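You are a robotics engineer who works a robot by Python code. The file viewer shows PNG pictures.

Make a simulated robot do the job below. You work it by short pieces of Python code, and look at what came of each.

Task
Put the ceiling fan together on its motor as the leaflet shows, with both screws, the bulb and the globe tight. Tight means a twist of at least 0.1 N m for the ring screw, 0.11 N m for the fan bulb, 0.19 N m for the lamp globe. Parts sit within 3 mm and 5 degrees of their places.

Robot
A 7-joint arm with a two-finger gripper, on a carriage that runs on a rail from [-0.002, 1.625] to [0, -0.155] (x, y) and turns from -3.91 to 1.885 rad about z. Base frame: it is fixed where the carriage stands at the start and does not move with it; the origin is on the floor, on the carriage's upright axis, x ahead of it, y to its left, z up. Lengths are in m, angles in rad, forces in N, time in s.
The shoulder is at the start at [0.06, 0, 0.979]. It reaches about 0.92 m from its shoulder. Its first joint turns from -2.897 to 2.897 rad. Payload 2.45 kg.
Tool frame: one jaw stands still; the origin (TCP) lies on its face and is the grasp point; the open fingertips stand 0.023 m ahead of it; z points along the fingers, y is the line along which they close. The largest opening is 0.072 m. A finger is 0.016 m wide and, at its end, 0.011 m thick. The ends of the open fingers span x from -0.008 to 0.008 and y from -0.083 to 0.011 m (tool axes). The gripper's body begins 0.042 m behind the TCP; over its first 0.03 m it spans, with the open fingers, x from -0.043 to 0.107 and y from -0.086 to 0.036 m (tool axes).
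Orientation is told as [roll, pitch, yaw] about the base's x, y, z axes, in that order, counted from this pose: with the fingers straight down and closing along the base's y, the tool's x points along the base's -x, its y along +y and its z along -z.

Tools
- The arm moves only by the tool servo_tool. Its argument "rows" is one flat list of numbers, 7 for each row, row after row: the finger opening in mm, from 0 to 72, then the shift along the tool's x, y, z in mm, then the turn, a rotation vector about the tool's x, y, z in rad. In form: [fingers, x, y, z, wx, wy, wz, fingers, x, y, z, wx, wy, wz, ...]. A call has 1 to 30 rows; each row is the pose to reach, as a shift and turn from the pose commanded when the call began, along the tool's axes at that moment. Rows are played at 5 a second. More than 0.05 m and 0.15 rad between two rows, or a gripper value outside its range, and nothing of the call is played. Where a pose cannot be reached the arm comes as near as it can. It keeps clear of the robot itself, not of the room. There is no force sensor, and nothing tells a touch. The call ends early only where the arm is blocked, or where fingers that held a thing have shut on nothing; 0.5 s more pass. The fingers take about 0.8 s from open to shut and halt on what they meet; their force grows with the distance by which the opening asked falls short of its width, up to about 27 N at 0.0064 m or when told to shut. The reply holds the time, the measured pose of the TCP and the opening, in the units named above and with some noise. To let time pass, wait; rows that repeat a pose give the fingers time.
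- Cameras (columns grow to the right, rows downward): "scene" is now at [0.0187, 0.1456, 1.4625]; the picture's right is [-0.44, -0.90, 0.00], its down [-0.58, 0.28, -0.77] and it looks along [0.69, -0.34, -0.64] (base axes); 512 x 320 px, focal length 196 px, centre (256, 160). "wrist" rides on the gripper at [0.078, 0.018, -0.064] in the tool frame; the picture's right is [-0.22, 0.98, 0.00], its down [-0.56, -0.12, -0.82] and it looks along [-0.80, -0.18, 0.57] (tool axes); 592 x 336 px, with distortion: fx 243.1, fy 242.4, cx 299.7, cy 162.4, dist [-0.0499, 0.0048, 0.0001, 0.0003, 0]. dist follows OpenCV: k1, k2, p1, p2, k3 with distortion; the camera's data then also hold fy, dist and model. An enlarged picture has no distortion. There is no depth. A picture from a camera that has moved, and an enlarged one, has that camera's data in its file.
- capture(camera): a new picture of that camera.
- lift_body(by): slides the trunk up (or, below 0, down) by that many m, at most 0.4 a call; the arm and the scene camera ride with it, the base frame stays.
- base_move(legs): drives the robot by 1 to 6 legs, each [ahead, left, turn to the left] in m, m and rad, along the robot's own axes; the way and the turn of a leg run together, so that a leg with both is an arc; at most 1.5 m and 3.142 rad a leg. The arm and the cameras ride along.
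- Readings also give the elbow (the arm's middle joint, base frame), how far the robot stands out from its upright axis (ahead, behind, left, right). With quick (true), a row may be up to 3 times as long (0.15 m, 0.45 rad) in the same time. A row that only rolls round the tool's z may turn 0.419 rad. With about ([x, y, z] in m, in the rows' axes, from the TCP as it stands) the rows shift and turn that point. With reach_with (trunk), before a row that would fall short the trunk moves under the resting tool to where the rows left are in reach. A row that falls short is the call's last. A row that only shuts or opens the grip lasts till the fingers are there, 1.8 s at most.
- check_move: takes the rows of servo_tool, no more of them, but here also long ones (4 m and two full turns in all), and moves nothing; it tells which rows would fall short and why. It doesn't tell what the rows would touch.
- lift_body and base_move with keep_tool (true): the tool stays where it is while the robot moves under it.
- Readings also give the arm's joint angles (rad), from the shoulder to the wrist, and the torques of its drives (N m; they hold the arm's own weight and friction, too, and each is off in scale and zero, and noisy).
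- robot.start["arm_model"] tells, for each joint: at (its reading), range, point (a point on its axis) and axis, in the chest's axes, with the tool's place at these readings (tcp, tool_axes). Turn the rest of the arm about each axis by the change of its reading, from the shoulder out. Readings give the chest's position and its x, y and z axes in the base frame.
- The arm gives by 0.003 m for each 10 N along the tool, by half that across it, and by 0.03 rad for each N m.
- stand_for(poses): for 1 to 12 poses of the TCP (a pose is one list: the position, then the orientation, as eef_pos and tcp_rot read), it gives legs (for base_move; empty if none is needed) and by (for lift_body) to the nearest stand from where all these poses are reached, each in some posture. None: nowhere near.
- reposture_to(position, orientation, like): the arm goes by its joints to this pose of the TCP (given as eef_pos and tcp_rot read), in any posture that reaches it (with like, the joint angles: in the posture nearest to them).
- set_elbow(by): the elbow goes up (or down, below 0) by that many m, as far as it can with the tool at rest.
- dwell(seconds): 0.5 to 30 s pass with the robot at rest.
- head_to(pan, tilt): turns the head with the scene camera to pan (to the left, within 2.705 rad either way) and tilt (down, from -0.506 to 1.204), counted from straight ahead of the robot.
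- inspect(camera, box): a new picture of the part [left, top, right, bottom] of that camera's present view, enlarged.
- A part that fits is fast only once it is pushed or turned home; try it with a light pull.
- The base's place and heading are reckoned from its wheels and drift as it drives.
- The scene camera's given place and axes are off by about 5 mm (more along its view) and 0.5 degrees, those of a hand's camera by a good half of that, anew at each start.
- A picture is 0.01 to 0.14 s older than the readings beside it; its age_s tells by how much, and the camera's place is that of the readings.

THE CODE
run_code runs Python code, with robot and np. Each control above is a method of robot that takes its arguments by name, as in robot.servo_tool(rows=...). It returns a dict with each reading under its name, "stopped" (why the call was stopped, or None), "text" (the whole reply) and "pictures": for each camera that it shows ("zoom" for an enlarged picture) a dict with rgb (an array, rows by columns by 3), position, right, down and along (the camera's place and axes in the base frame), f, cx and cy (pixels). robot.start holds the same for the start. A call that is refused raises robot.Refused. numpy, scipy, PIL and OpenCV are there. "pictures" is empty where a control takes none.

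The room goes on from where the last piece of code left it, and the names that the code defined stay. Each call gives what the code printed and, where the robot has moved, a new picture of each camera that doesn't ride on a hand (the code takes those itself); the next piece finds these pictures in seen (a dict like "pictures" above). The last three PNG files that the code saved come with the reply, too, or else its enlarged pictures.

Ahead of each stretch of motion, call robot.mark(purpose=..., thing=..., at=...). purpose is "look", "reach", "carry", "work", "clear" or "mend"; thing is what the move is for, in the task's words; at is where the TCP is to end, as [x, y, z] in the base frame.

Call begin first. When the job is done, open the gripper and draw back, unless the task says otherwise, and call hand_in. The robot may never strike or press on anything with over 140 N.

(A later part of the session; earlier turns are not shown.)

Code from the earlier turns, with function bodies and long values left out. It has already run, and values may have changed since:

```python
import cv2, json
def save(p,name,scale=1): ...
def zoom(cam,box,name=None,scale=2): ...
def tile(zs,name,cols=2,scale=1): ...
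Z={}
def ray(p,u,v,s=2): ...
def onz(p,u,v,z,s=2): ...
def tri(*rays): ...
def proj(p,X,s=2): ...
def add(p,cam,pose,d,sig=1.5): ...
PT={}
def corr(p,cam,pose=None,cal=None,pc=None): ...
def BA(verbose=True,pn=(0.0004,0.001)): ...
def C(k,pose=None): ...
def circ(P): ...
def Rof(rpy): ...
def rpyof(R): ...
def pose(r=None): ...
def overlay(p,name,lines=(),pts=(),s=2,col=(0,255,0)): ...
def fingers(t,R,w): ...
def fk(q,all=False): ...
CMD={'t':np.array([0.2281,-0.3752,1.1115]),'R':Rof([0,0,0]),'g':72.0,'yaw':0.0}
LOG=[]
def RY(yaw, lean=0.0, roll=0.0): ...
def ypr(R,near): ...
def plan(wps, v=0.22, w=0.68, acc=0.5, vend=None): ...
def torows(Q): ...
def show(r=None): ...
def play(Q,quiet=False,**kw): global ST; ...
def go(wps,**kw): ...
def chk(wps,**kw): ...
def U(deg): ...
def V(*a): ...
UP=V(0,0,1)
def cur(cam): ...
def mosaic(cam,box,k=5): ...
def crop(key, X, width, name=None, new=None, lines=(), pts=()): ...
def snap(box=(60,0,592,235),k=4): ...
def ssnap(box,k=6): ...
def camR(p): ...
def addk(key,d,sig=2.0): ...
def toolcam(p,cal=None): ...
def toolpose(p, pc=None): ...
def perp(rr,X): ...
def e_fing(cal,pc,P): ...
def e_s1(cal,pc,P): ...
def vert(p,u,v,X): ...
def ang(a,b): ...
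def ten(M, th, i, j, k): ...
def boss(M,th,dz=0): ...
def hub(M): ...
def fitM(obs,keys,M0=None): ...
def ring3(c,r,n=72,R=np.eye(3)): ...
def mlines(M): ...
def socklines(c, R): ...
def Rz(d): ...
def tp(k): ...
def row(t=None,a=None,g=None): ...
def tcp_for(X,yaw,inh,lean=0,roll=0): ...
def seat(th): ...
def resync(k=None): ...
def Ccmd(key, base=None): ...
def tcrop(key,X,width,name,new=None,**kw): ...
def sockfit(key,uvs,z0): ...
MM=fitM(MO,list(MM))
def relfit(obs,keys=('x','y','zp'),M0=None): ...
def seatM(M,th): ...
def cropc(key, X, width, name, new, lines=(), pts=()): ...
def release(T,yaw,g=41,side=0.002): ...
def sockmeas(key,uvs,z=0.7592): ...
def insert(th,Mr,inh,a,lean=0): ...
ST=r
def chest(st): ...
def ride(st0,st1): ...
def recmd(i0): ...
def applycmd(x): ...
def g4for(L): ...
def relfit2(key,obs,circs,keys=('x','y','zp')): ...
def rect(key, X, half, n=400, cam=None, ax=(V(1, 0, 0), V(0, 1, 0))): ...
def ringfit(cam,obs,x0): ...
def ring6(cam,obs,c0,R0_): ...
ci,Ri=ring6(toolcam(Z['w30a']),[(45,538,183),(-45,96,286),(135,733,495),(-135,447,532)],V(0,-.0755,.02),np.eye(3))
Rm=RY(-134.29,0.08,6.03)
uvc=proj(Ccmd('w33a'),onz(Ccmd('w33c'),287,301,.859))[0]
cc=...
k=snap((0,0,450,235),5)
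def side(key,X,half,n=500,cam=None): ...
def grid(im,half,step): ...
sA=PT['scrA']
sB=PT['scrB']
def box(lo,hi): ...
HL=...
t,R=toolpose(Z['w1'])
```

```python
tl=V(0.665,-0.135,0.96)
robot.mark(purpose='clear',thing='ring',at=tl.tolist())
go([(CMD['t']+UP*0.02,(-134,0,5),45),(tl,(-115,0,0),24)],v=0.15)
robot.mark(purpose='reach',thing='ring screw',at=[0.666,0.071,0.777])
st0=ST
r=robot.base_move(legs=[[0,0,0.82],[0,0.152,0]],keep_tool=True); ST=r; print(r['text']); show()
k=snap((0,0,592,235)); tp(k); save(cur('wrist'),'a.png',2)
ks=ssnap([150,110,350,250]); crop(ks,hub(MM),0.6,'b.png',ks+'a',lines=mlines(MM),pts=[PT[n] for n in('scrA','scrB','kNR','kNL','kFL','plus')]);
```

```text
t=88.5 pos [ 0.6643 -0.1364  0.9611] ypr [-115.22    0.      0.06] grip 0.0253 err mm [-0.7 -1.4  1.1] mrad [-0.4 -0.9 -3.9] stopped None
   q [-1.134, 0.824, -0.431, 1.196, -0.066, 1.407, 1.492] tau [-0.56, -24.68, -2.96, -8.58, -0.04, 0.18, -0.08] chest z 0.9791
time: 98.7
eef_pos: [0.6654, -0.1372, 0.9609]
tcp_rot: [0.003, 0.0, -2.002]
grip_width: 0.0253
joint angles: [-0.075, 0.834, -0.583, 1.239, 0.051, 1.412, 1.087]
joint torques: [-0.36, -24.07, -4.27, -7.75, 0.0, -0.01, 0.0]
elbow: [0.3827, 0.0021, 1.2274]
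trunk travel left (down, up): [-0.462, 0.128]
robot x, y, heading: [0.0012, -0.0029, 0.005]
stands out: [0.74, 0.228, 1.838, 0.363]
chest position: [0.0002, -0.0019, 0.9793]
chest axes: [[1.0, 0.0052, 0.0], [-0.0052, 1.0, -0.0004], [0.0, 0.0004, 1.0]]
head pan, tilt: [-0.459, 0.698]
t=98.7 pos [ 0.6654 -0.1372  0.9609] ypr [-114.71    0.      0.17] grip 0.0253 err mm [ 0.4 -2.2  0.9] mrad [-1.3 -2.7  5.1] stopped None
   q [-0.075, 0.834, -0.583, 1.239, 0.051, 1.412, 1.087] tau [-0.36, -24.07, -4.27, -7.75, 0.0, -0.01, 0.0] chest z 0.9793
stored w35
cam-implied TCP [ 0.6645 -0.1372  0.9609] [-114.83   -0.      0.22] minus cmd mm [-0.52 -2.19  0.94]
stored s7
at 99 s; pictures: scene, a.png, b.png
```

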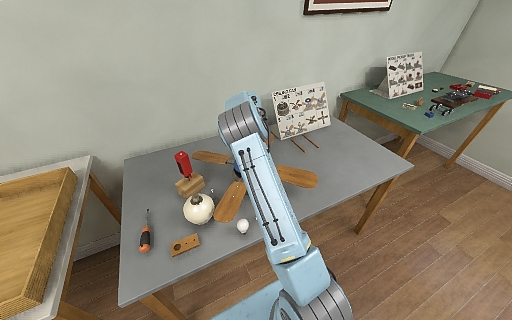

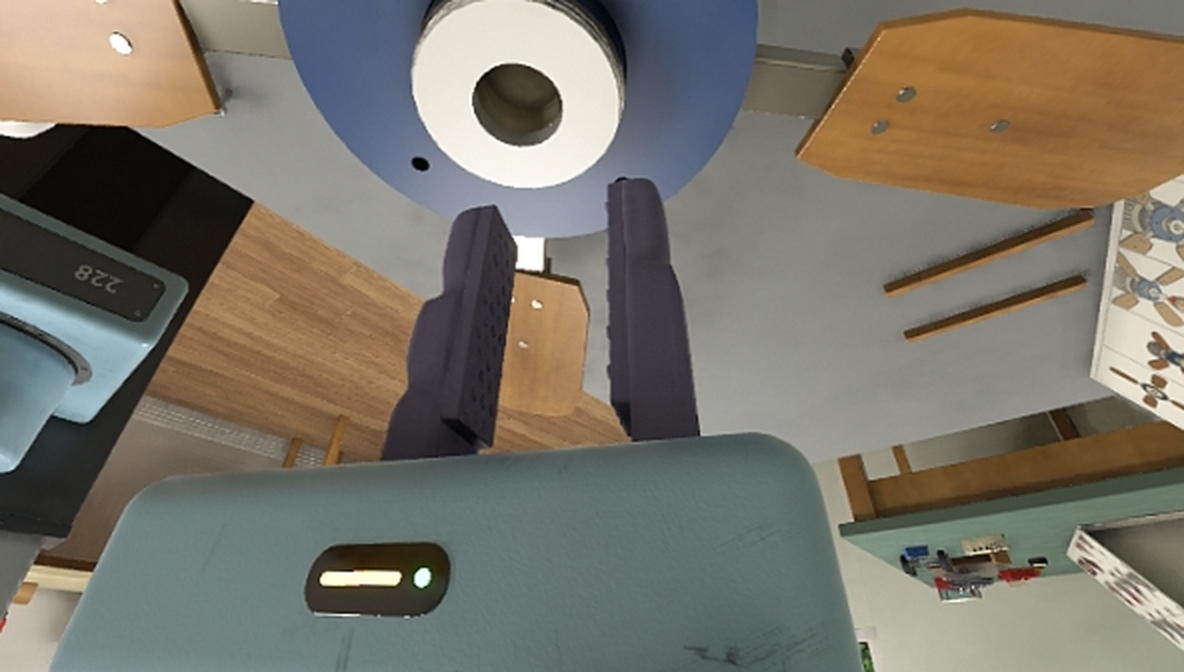

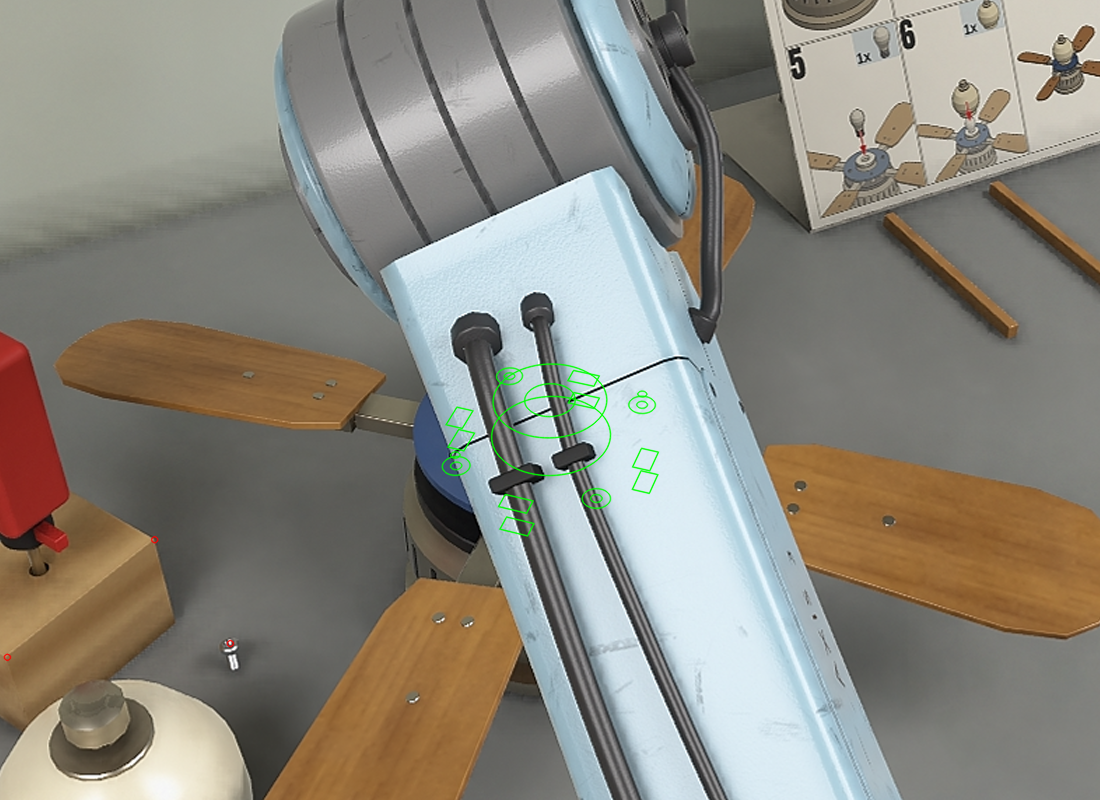

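```python
CMD.update(t=V(0.6648,-0.1368,0.9609),R=RY(-114.9,0,0.1),yaw=-114.9); iB=len(LOG)
kc=np.mean([PT[n] for n in('kNR','kNL','kFL','kFR')],0); ky=ang(PT['kNR'],PT['kNL']); print(kc,ky,PT['plus'],np.linalg.norm(PT['kNR']-PT['kNL']),np.linalg.norm(PT['kNR']-PT['kFR']))
dX=V(*kc[:2],0.885)
gl=V(0.550,0.1495,0.81)
tile([grid(side('w0',dX,.1),.1,.01),grid(side('s0',dX,.1),.1,.01),grid(side('w0',gl,.1),.1,.01),grid(side('s0',gl,.1),.1,.01)],'a.png')
crop('w17',V(.70,.12,.82),0.25,'b.png','w17d')
crop('s0',gl,0.2,'c.png','s0g',lines=[ring3(V(*gl[:2],z),r) for z,r in((.7403,.04),(.80,.062),(.855,.022),(.877,.0135))]);
```

```text
[0.7133 0.1525 0.8095] 119.37802179582759 [0.7128 0.1522 0.9657] 0.10396411971644008 0.06880357240885641
w0 elev 21.0 dist 0.816
s0 elev 39.8 dist 0.908
w0 elev 29.6 dist 0.745
s0 elev 50.8 dist 0.846
at 99 s; pictures: a.png, b.png, c.png
```

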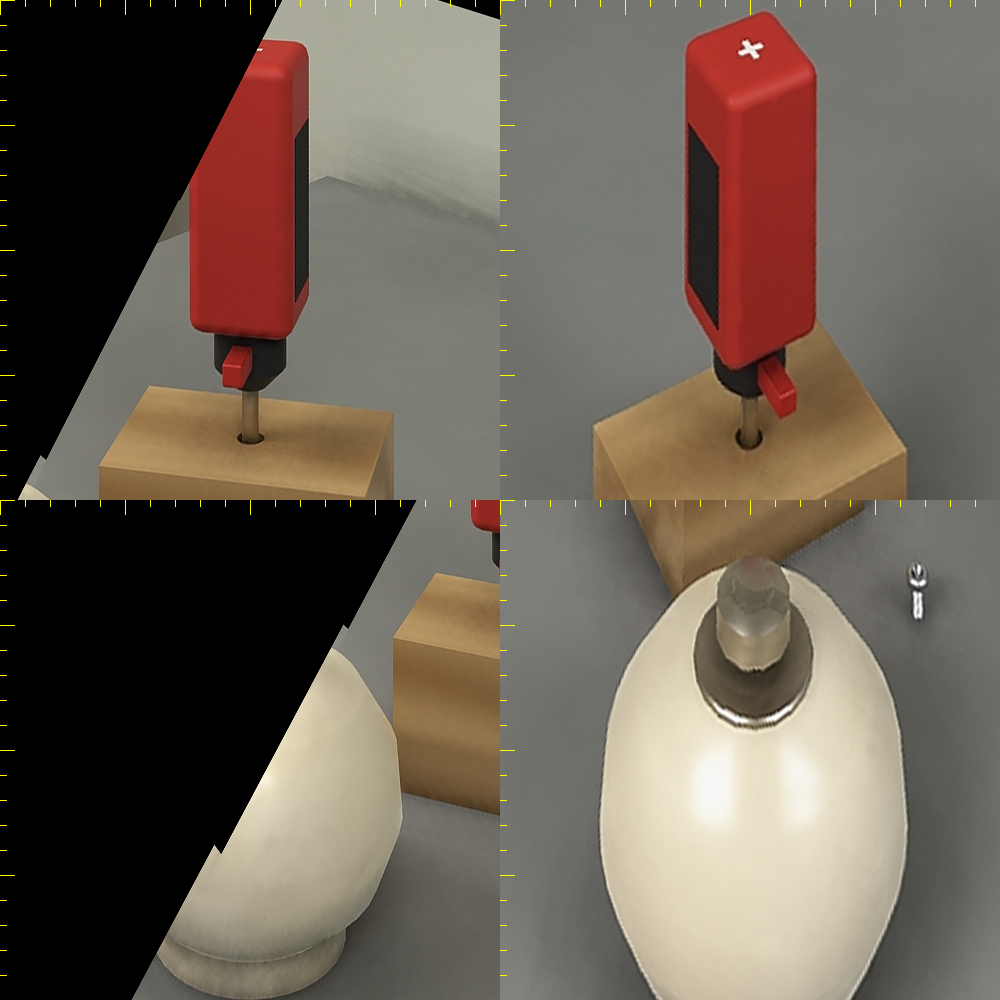

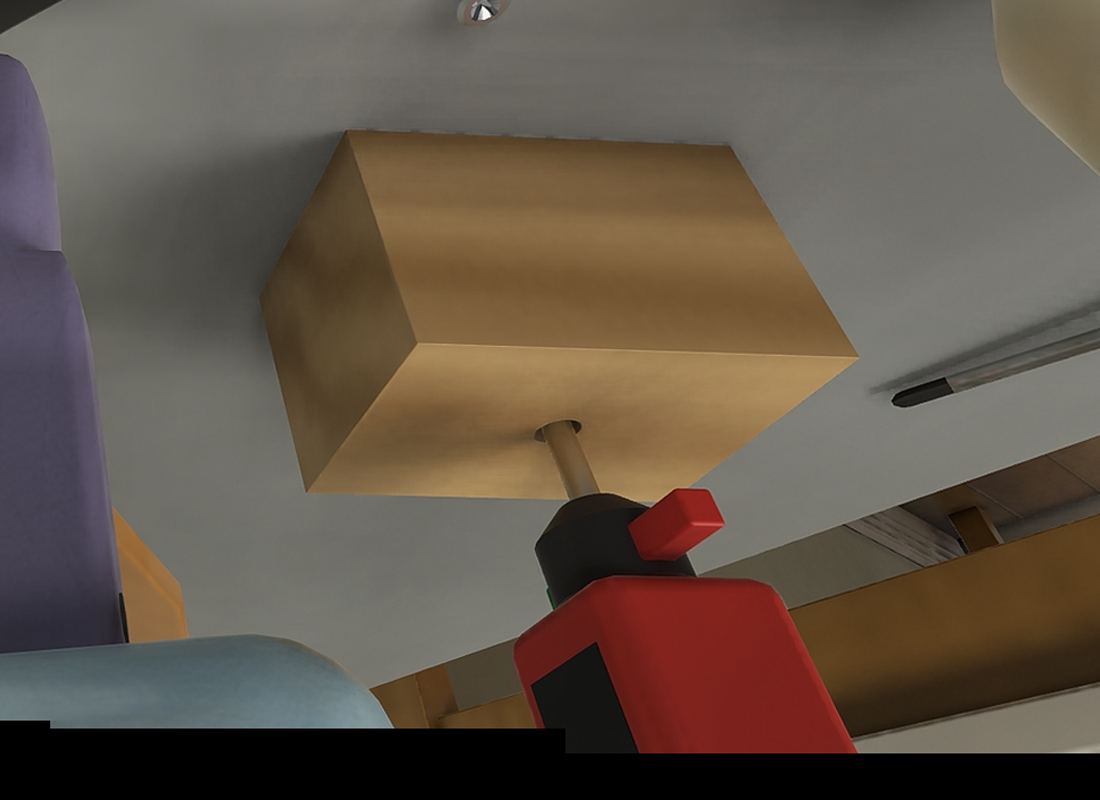

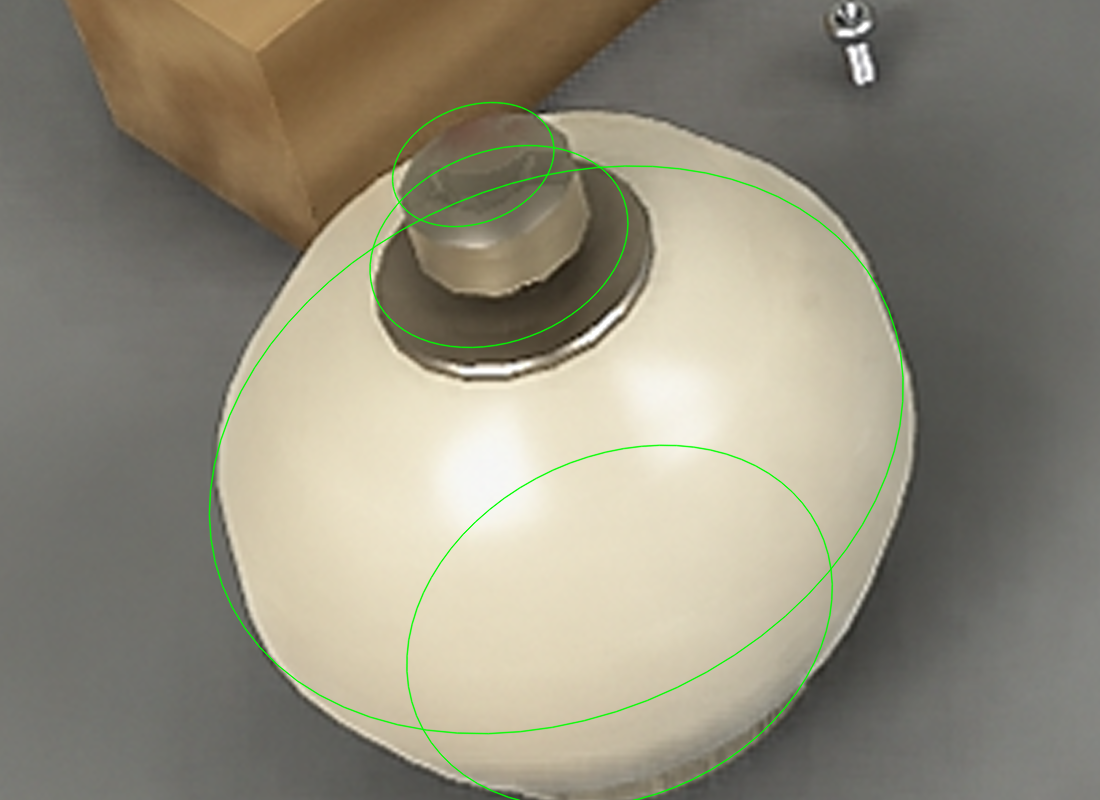

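```python
from scipy.spatial import cKDTree
def pbox(lo,hi,d=.003):
    g=[np.linspace(a,b,max(2,int((b-a)/d)+2)) for a,b in zip(lo,hi)]; P=np.stack(np.meshgrid(*g,indexing='ij'),-1); m=np.ones(P.shape[:3],bool); m[1:-1,1:-1,1:-1]=False; return P[m]
def prev(c,prof,d=.003):
    out=[]
    for (r0,z0),(r1,z1) in zip(prof[:-1],prof[1:]):
        for s in np.linspace(0,1,int(np.hypot(r1-r0,z1-z0)/d)+2):
            r=r0+s*(r1-r0); a=np.linspace(0,2*np.pi,int(2*np.pi*r/d)+2); out.append(np.c_[c[0]+r*np.cos(a),c[1]+r*np.sin(a),np.full(len(a),z0+s*(z1-z0))])
    return np.concatenate(out)
def pblade(th):
    out=[]
    for s in np.arange(.07,.311,.003):
        hw=np.interp(s,[.07,.114,.115,.14,.26,.29,.305,.311],[.011,.011,.03,.0385,.045,.04,.028,.008])
        for y in np.linspace(-hw,hw,int(2*hw/.003)+2):
            for dz in(0,-.005-(s-.07)*.045): out.append(V(MM['x'],MM['y'],.8565+y*.18+dz)+U(th+MM['yaw'])*s+U(th+90+MM['yaw'])*y)
    return np.array(out)
bulbxy=V(.4013,.0165,0); gl=V(0.550,0.148,0)
OB={'NL':pblade(135),'FL':pblade(45),'FR':pblade(-45),'NR':pblade(-135),
 'motor':prev((MM['x'],MM['y']),[(.09,.74),(.087,.815),(.077,.832),(.076,.8645),(.033,.8645),(.033,.8845),(0,.8845)]),
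 'driver':np.concatenate([pbox((-.021,-.017,.853),(.021,.017,.966)),pbox((-.005,-.025,.837),(.005,.036,.849)),pbox((-.014,-.014,.828),(.014,.014,.855))])@Rz(ky).T+V(*kc[:2],0),
 'block':pbox((-.052,-.0345,.74),(.052,.0345,.8095))@Rz(ky).T+V(*kc[:2],0),
 'globe':prev(gl,[(.04,.74),(.04,.755),(.056,.775),(.062,.795),(.058,.82),(.04,.84),(.023,.848),(.015,.85),(.015,.873),(0,.873)]),
 'bulb':prev(bulbxy,[(.013,.74),(.013,.77),(.021,.788),(.023,.80),(.02,.812),(.011,.82),(0,.822)])}
TR={k:cKDTree(v) for k,v in OB.items()}
HB=np.concatenate([pbox((-.019,-.086,-.075),(.019,.036,-.042),.004),pbox((-.043,-.018,-.082),(-.018,.018,-.042),.004),pbox((.065,-.002,-.095),(.107,.038,-.048),.004),pbox((.03,0,-.1),(.07,.025,-.07),.004),prev((0,0),[(.036,-.07),(.036,-.11),(.046,-.115),(.05,-.14),(.06,-.17),(.06,-.22)],.004)])
def hand(g): 
    F=np.concatenate([pbox((-.008,0,.008),(.008,.0115,.023)),pbox((-.009,0,-.042),(.009,.016,.008))]); return np.concatenate([HB,F,F*V(1,-1,1)-V(0,g/1000,0)])
def clear(Q,skip=(),extra=None,gmin=11):
    out={}
    for q in np.atleast_2d(Q):
        H=hand(max(q[6],gmin)); H=H if extra is None else np.concatenate([H,extra]); P=H@RY(*q[3:6]).T+q[:3]
        for k,T_ in TR.items():
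            if k not in skip: out[k]=min(out.get(k,1),T_.query(P,distance_upper_bound=.05)[0].min())
    return {k:round(float(v)*1000) for k,v in out.items() if v<.04}
for y in range(-90,60,10): print('B',y,clear([np.r_[sB[:2]+U(y+90)[:2]*.0065,z,y,0,0,20] for z in np.arange(.777,.9,.015)]))
for y in range(-130,110,15): print('A',y,clear([np.r_[sA[:2]+U(y+90)[:2]*.0065,z,y,0,0,20] for z in np.arange(.777,.9,.015)]))
```

```text
B -90 {'FL': 34, 'driver': 0, 'block': 11, 'globe': 10}
B -80 {'NL': 37, 'FL': 32, 'driver': 1, 'block': 11, 'globe': 22}
B -70 {'NL': 33, 'FL': 31, 'driver': 4, 'block': 12, 'globe': 24}
B -60 {'NL': 35, 'FL': 32, 'driver': 9, 'block': 14, 'globe': 7}
B -50 {'NL': 35, 'FL': 35, 'driver': 8, 'block': 13, 'globe': 1}
B -40 {'NL': 33, 'FL': 38, 'motor': 33, 'driver': 8, 'block': 11, 'globe': 0}
B -30 {'NL': 37, 'FL': 36, 'motor': 27, 'driver': 9, 'block': 11, 'globe': 0}
B -20 {'FL': 37, 'motor': 25, 'driver': 9, 'block': 12, 'globe': 0}
B -10 {'FL': 34, 'motor': 27, 'driver': 9, 'block': 11, 'globe': 0}
B 0 {'NL': 38, 'FL': 22, 'motor': 26, 'driver': 10, 'block': 10, 'globe': 0}
B 10 {'NL': 26, 'FL': 12, 'motor': 25, 'driver': 11, 'block': 10, 'globe': 1}
B 20 {'NL': 17, 'FL': 3, 'motor': 28, 'driver': 12, 'block': 11, 'globe': 12}
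B 30 {'NL': 10, 'FL': 1, 'motor': 35, 'driver': 13, 'block': 13, 'globe': 23}
B 40 {'NL': 7, 'FL': 1, 'driver': 14, 'block': 12, 'globe': 32}
B 50 {'NL': 2, 'FL': 1, 'motor': 38, 'driver': 15, 'block': 13, 'globe': 35}
A -130 {'NL': 0, 'bulb': 3}
A -115 {'NL': 0, 'bulb': 15}
A -100 {'NL': 0, 'bulb': 28}
A -85 {'NL': 0, 'bulb': 17}
A -70 {'NL': 0, 'bulb': 5}
A -55 {'NL': 0, 'bulb': 4}
A -40 {'NL': 12, 'bulb': 3}
A -25 {'NL': 9, 'bulb': 5}
A -10 {'NL': 9, 'bulb': 16}
A 5 {'NL': 7, 'bulb': 16}
A 20 {'NL': 6, 'bulb': 19}
A 35 {'NL': 8, 'bulb': 17}
A 50 {'NL': 12, 'bulb': 15}
A 65 {'NL': 11, 'bulb': 19}
A 80 {'NL': 1, 'bulb': 13}
A 95 {'NL': 1, 'bulb': 14}
at 99 s; pictures: none, as the robot has not moved
```

```python
for y in list(range(-290,-90,10))+[-68,-65,-62]: print('B',y,clear([np.r_[sB[:2]+U(y+90)[:2]*.0065,z,y,0,0,20] for z in np.arange(.777,.9,.02)]))
for kk,ss,nm in(('w11','s4','a.png'),('w1','s1','b.png'),('w5','s2','c.png')):
    t,R=toolpose(Z[kk]); print(Z[kk]['st']['joint angles'],fk(Z[kk]['st']['joint angles'],True)[3][5]); crop(ss,t+UP*.15,0.3,nm,ss+'h',lines=[np.array(ring3((0,0,z),r))@R.T+t for z,r in((-.14,.05),(-.185,.05),(-.185,.06))])
```

```text
B -290 {'NL': 5, 'FL': 2, 'motor': 12, 'driver': 17, 'block': 16, 'globe': 32}
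B -280 {'NL': 20, 'FL': 3, 'motor': 6, 'driver': 18, 'block': 14, 'globe': 31}
B -270 {'NL': 33, 'FL': 9, 'motor': 4, 'driver': 19, 'block': 10, 'globe': 33}
B -260 {'FL': 17, 'motor': 1, 'driver': 20, 'block': 10, 'globe': 31}
B -250 {'FL': 10, 'motor': 1, 'driver': 19, 'block': 10, 'globe': 29}
B -240 {'FL': 1, 'motor': 4, 'driver': 7, 'block': 10, 'globe': 29}
B -230 {'FL': 0, 'motor': 15, 'driver': 1, 'block': 10, 'globe': 31}
B -220 {'FL': 0, 'motor': 31, 'driver': 1, 'block': 10, 'globe': 35}
B -210 {'FL': 1, 'driver': 0, 'block': 10, 'globe': 34}
B -200 {'FL': 0, 'driver': 0, 'block': 10, 'globe': 33}
B -190 {'FL': 0, 'driver': 1, 'block': 10, 'globe': 35}
B -180 {'FL': 0, 'driver': 1, 'block': 10, 'globe': 33}
B -170 {'FL': 1, 'driver': 12, 'block': 13, 'globe': 20}
B -160 {'FL': 0, 'driver': 18, 'block': 19, 'globe': 9}
B -150 {'FL': 5, 'driver': 17, 'block': 16, 'globe': 1}
B -140 {'FL': 21, 'driver': 12, 'block': 16, 'globe': 0}
B -130 {'FL': 38, 'driver': 0, 'block': 16, 'globe': 1}
B -120 {'FL': 35, 'driver': 0, 'block': 16, 'globe': 1}
B -110 {'FL': 34, 'driver': 0, 'block': 16, 'globe': 1}
B -100 {'FL': 35, 'driver': 0, 'block': 14, 'globe': 2}
B -68 {'NL': 33, 'FL': 31, 'driver': 6, 'block': 12, 'globe': 21}
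B -65 {'NL': 33, 'FL': 32, 'driver': 9, 'block': 13, 'globe': 15}
B -62 {'NL': 34, 'FL': 32, 'driver': 9, 'block': 13, 'globe': 10}
[0.536, 0.775, 0.541, 1.714, -0.768, 0.935, -2.361] [-0.0025  0.8675 -0.4974]
[1.126, 0.827, 0.346, 1.667, -0.602, 0.831, -2.334] [ 0.6273  0.5996 -0.497 ]
[1.079, 0.658, 0.438, 1.672, -0.616, 1.031, -2.471] [ 0.6122  0.6141 -0.4981]
at 99 s; pictures: a.png, b.png, c.png
```

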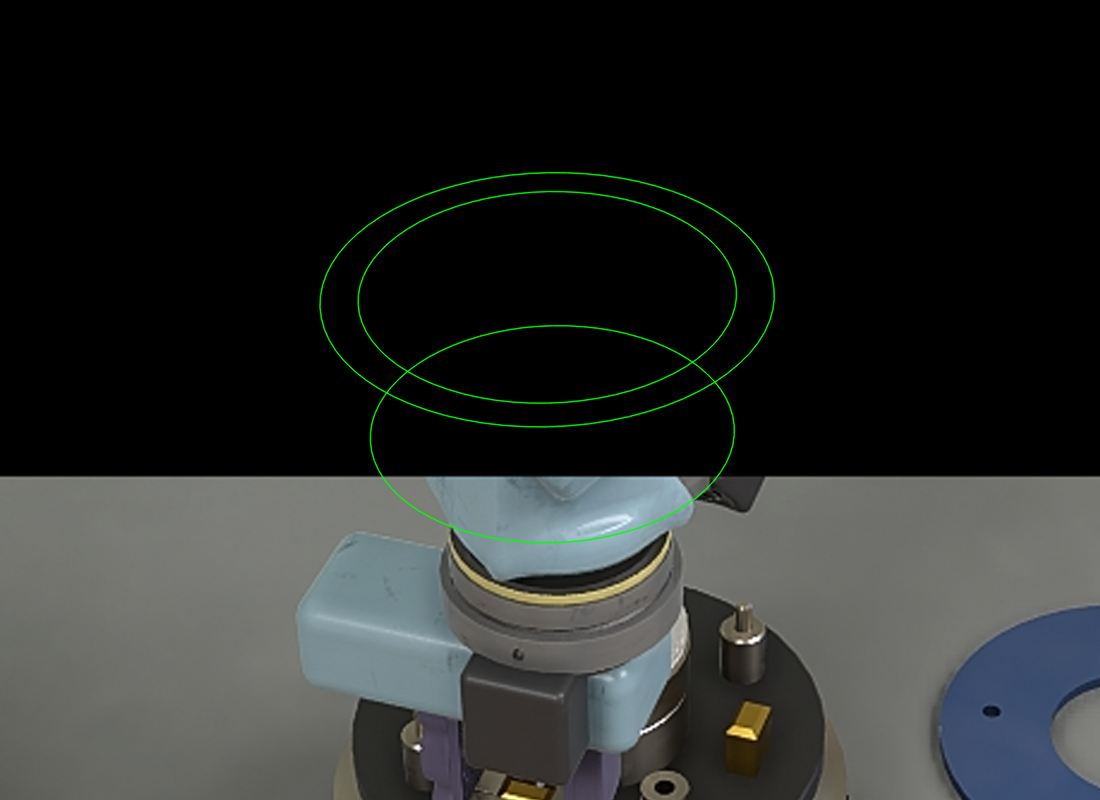

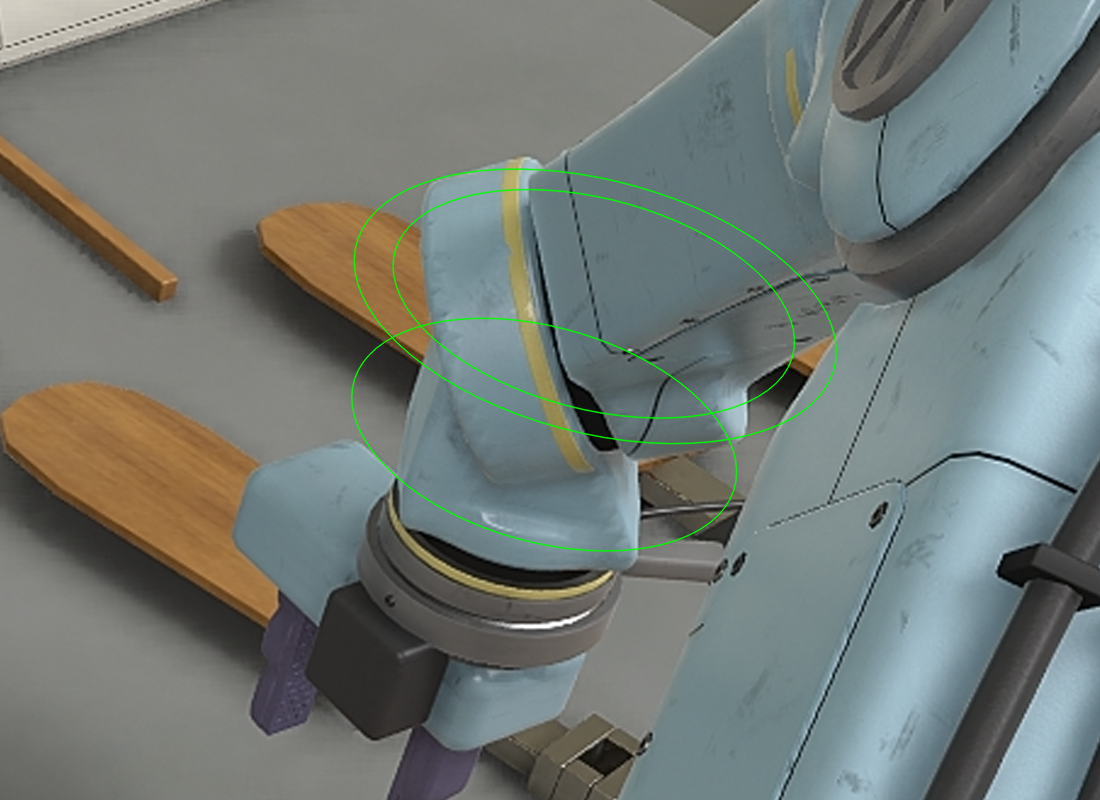

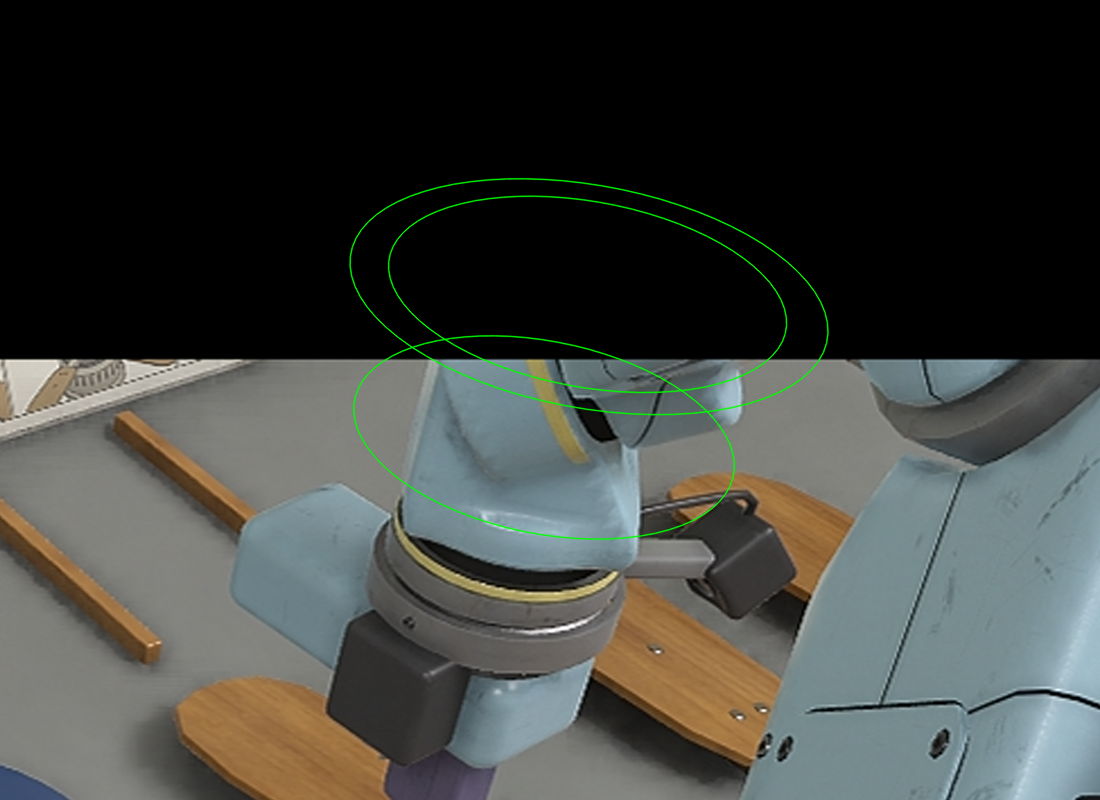

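```python
HB=np.concatenate([pbox((-.019,-.086,-.075),(.019,.036,-.042),.004),pbox((-.043,-.018,-.082),(-.018,.018,-.042),.004),pbox((.065,-.002,-.095),(.107,.038,-.048),.004),pbox((.03,0,-.1),(.07,.025,-.07),.004),prev((0,0),[(.036,-.07),(.036,-.11),(.046,-.115),(.047,-.14),(.052,-.17),(.055,-.22)],.004)])
yB=-65; hB=V(*(sB+U(yB+90)*0.0095)[:2],0.792)
W=[(V(.661,-.02,.955),-72,22),(hB+V(-.007,-.018,.12),yB+2,22),(hB+V(-.004,-.007,.05),yB+1,22),(hB,yB,22)]
Q=plan(W,v=0.18,vend=1.2); print(len(Q),clear(Q),robot.check_move(rows=torows(Q))['text'])
if min(clear(Q).values())>=6:
    robot.mark(purpose='reach',thing='ring screw',at=[float(hB[0]),float(hB[1]),0.777])
    play(Q)
    k=snap((0,0,592,235)); tp(k); cropc(k,sB,0.06,'a.png',k+'a',lines=[ring3(sB-UP*.0013,.0055),ring3(V(*sB[:2],.7403),.0025)]); save(cur('wrist'),'b.png',2)
    zoom('scene',[150,115,290,215],'c.png')
```

```text
16 {'NL': 35, 'FL': 30, 'driver': 8, 'block': 25, 'globe': 26} every row is in reach
t=102.3 pos [0.6696 0.0713 0.7911] ypr [-64.92  -0.06   0.  ] grip 0.0224 err mm [ 0.1 -1.1 -0.9] mrad [-0.9 -0.4  1.5] stopped None
   q [-0.283, 0.997, -0.298, 1.382, 0.094, 0.948, 0.763] tau [-0.28, -25.51, -2.71, -6.94, -0.06, 0.2, -0.07] chest z 0.9789
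stored w36
cam-implied TCP [0.6698 0.0705 0.7915] [-64.94  -0.06   0.07] minus cmd mm [ 0.35 -1.84 -0.55]
at 102 s; pictures: scene, a.png, b.png, c.png
```

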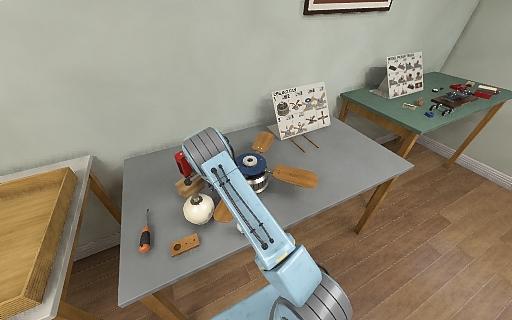

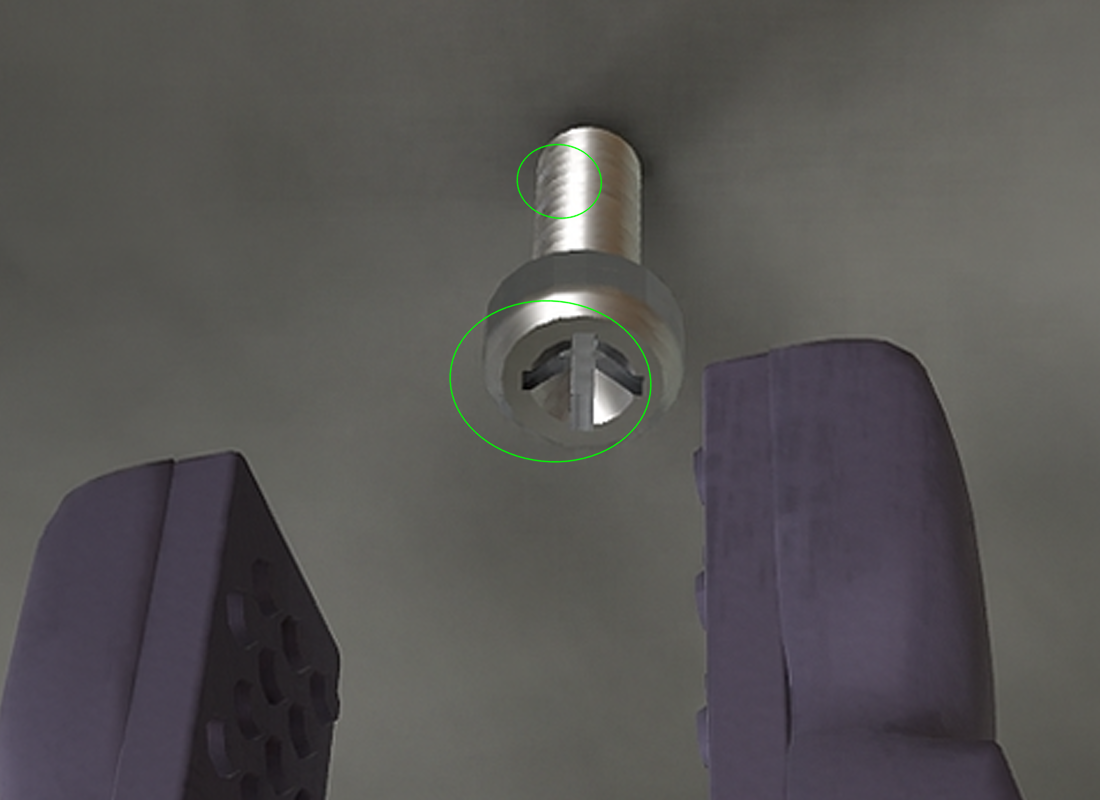

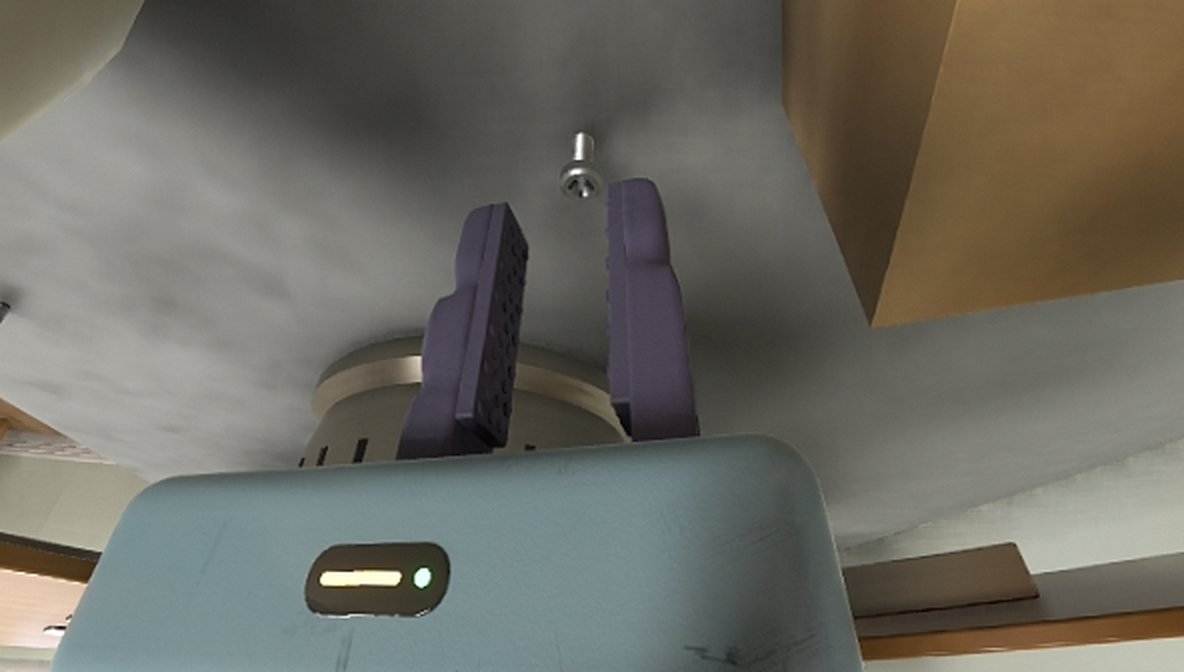

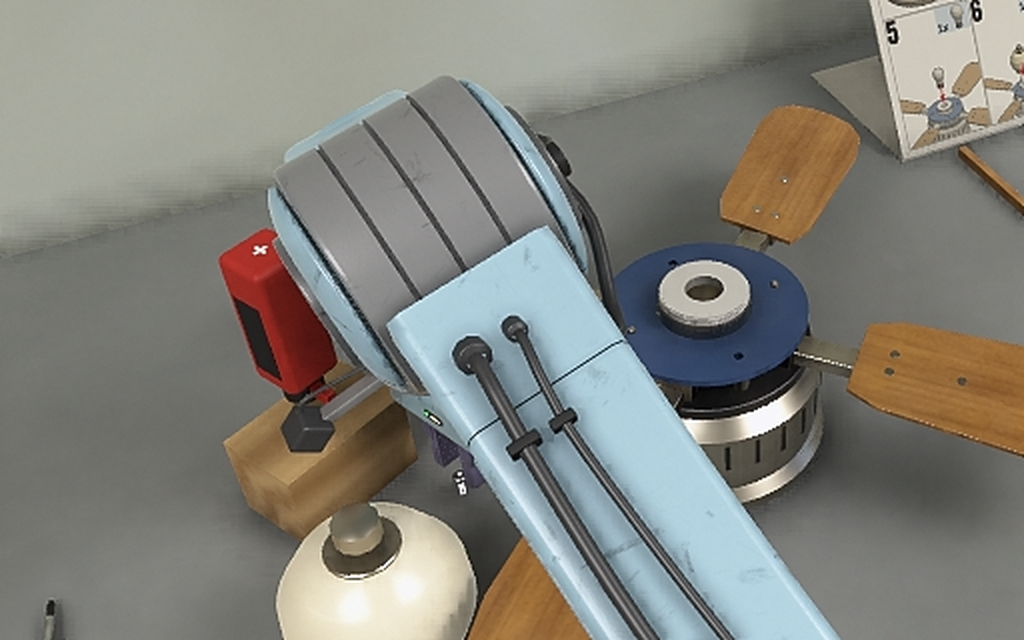

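```python
p=Ccmd('w36a'); s_=onz(p,583,382,0.7598); print(s_, 'head dia',np.linalg.norm(onz(p,483,358,.7585)-onz(p,684,364,.7585)))
d_=s_-p['position']; e_=U(ang(p['position'],s_))
print('underside',vert(p,584,252,s_-e_*.0055)[0][2],'shoulder',vert(p,584,289,s_-e_*.0055)[0][2],'tip',vert(p,588,126,s_-e_*.003)[0][2])
gB=V(*(s_+U(yB+90)*0.0072)[:2],0.7598-0.0052+0.023)
go([(gB+UP*.007+U(yB+90)*.0012,yB,None),(gB,yB,None)],v=0.035)
k=snap((200,30,400,200),6); tp(k); cropc(k,s_,0.06,'a.png',k+'a',lines=[ring3(s_-UP*.0013,.0055)]);
```

```text
[0.6624 0.0699 0.7598] head dia 0.01091164420963143
underside 0.7560459538989164 shoulder 0.7591251560379698 tip 0.741050937303251
t=103.4 pos [0.6676 0.0721 0.7759] ypr [-64.92   0.06   0.11] grip 0.0224 err mm [-1.3 -0.9 -1.7] mrad [ 1.8 -1.4  1.5] stopped None
   q [-0.283, 1.019, -0.291, 1.382, 0.108, 0.922, 0.768] tau [-0.38, -26.1, -2.6, -6.46, 0.03, -0.06, -0.05] chest z 0.9789
stored w37
cam-implied TCP [0.6686 0.0717 0.7756] [-64.91   0.02   0.08] minus cmd mm [-0.38 -1.25 -2.05]
at 103 s; pictures: scene, a.png
```

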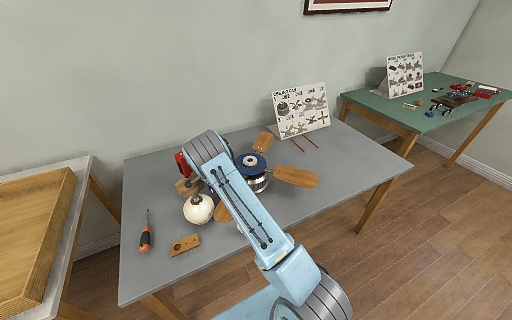

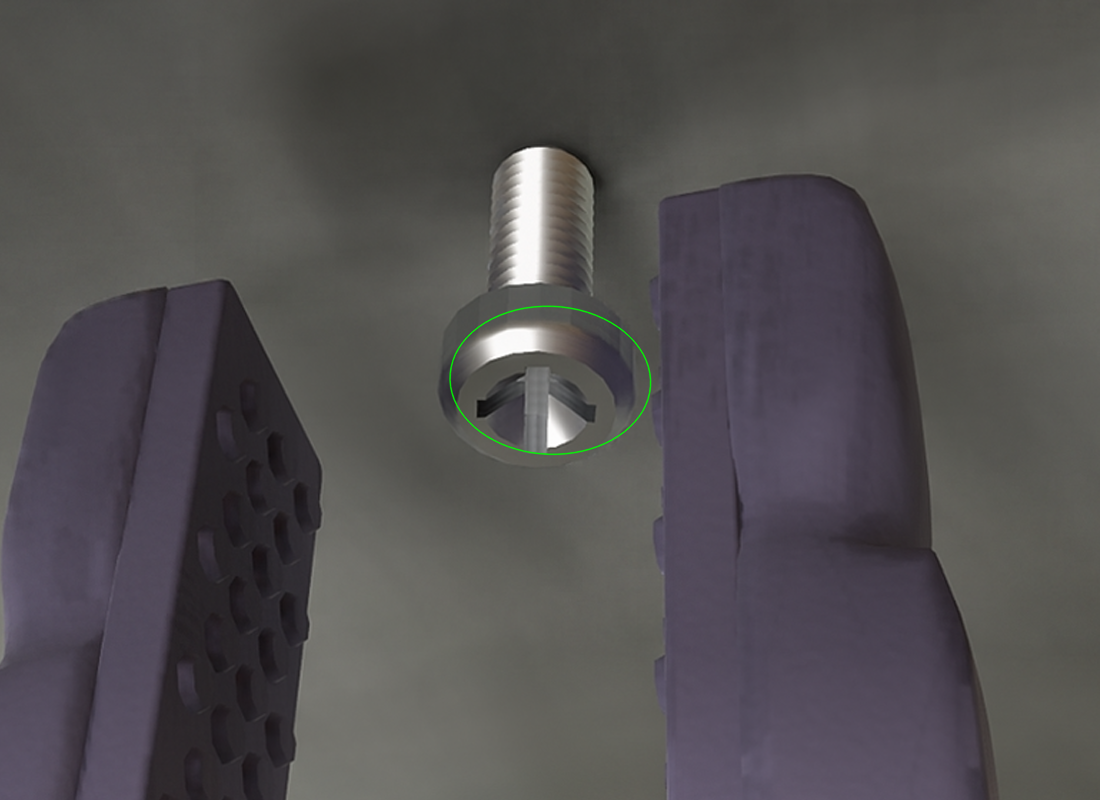

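```python
st_=onz(toolcam(Z['w37a']),536,411,0.0168); print(st_)
gB2=gB+CMD['R']@V(st_[0],st_[1]+0.0064,0)+UP*0.0007
robot.mark(purpose='reach',thing='ring screw',at=gB2.tolist())
play([row(gB2,yB,17),row(gB2,yB,13.5)])
k=snap((200,30,400,200),6); tp(k); tcrop(k,(0,-.006,.022),0.05,'a.png',k+'a');
```

```text
[ 0.0003 -0.0079  0.0168]
t=104.1 pos [0.6662 0.0729 0.7777] ypr [-64.92   0.06   0.11] grip 0.0135 err mm [-1.2  0.3 -0.6] mrad [ 1.8 -1.4  1.5] stopped None
   q [-0.283, 1.014, -0.291, 1.389, 0.11, 0.918, 0.768] tau [-0.59, -25.59, -2.47, -6.8, 0.0, 0.14, -0.06] chest z 0.9789
stored w38
cam-implied TCP [0.6669 0.0719 0.7784] [-64.97   0.05   0.08] minus cmd mm [-0.58 -0.68  0.11]
at 104 s; pictures: scene, a.png
```

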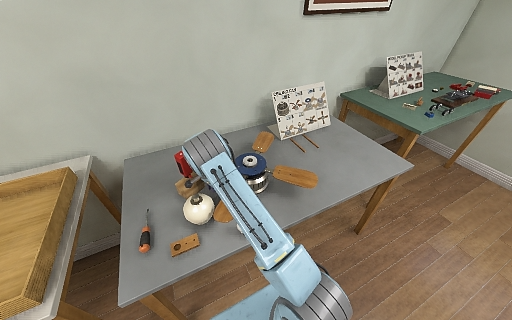

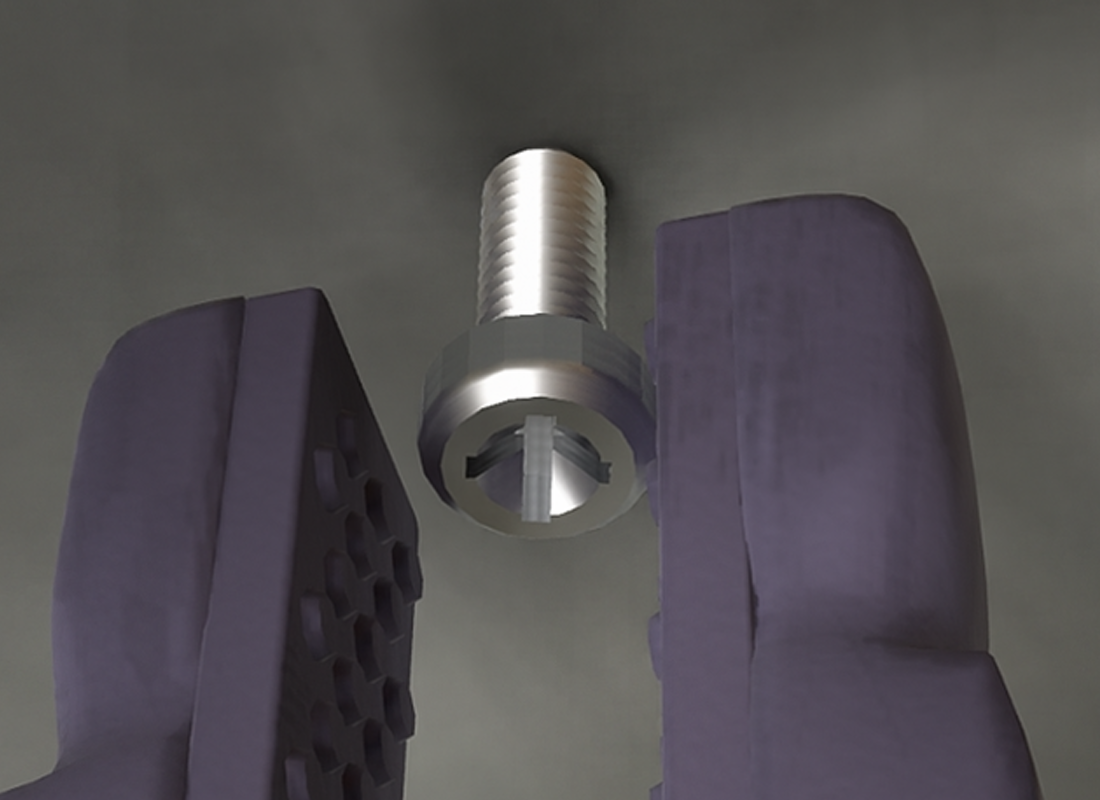

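```python
play([row(g=0),row(g=0)])
k=snap((200,30,400,200),6); tcrop(k,(0,-.006,.022),0.05,'a.png',k+'a')
yI=110; zr=0.8643
def holeT(th,yaw,ztip,tipin): return V(*boss(MM,th)[:2],ztip)-RY(yaw)@tipin
tipin=V(0,-.0061,.0378)
H1=holeT(0,yI,zr+0.007,tipin); print(H1)
W=[(gB2+UP*.02,yB,None),(gB2+V(-.005,-.012,.11),yB+2,None),(V(.668,-.02,.95),yB+15,None),(H1+V(-.003,.012,.03),yI-15,None),(H1,yI,None)]
Q=plan(W,v=0.2,w=0.73,acc=0.7,vend=0.6); print(len(Q),clear(Q,extra=prev((0,-.006),[(.003,.023),(.003,.038)])),robot.check_move(rows=torows(Q[:30]))['text'])
```

```text
t=105.1 pos [0.6662 0.0729 0.7777] ypr [-64.92   0.06   0.11] grip 0.0094 err mm [-1.2  0.3 -0.6] mrad [ 1.8 -1.4  1.5] stopped None
   q [-0.283, 1.014, -0.291, 1.389, 0.11, 0.918, 0.768] tau [-0.67, -25.85, -2.7, -6.51, 0.05, 0.06, -0.07] chest z 0.9789
stored w39
[ 0.691  -0.1255  0.9091]
28 {'NL': 35, 'FL': 32, 'motor': 5, 'driver': 10, 'block': 19, 'globe': 20} every row is in reach
at 105 s; pictures: scene, a.png
```

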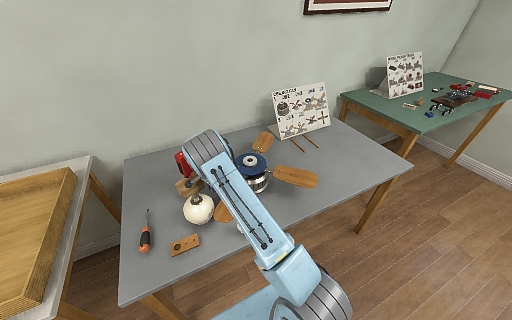

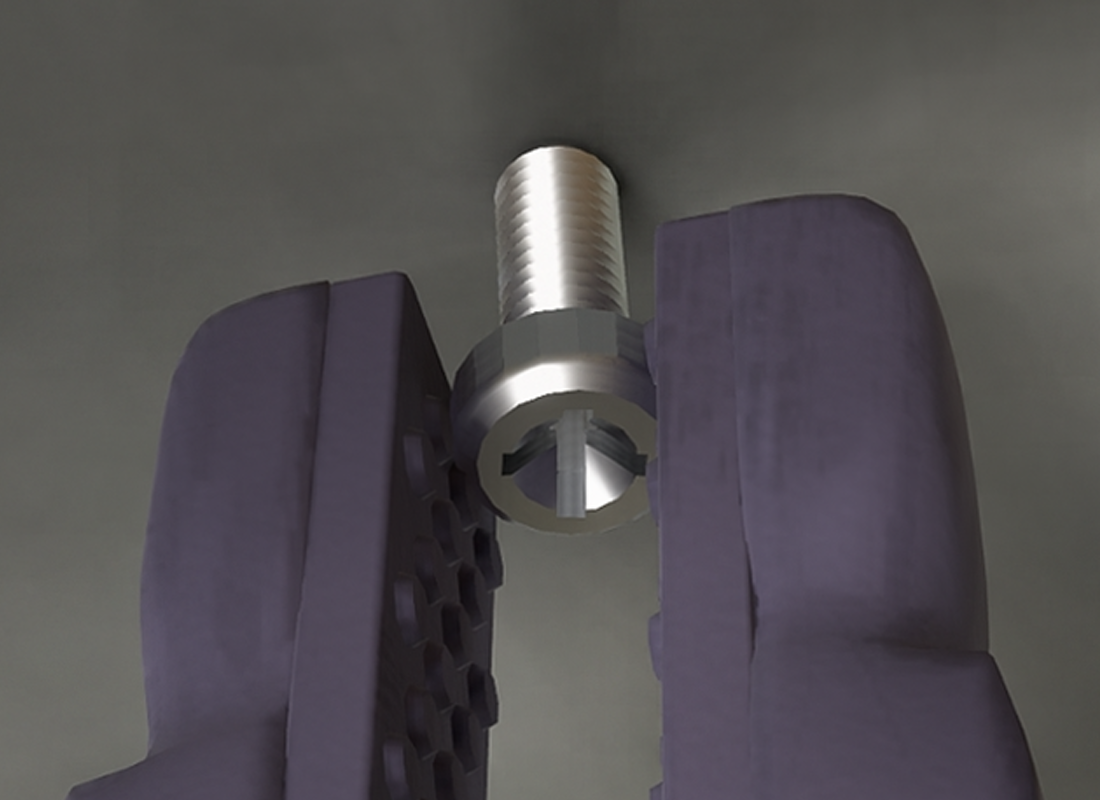

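```python
robot.mark(purpose='carry',thing='ring screw',at=(H1-UP*.013).tolist())
play(Q)
k=snap((60,0,592,235),5); tp(k); tcrop(k,(0,-.006,.022),0.05,'a.png',k+'a'); cropc(k,boss(MM,0,.0053),0.06,'b.png',k+'b',lines=[ring3(boss(MM,0,.0053),.0035)]); save(cur('wrist'),'c.png',2)
```

```text
t=111.1 pos [ 0.692  -0.1265  0.9084] ypr [110.07   0.11  -0.06] grip 0.0094 err mm [ 1.  -1.  -0.7] mrad [-1.5 -1.6  1.1] stopped None
   q [0.374, 0.909, 0.356, 1.168, -0.681, 1.316, -2.293] tau [-0.86, -26.25, 4.26, -8.85, 0.05, -0.06, -0.07] chest z 0.9789
stored w40
cam-implied TCP [ 0.6915 -0.1264  0.9088] [110.06   0.12   0.13] minus cmd mm [ 0.46 -0.87 -0.3 ]
at 111 s; pictures: scene, a.png, b.png, c.png
```

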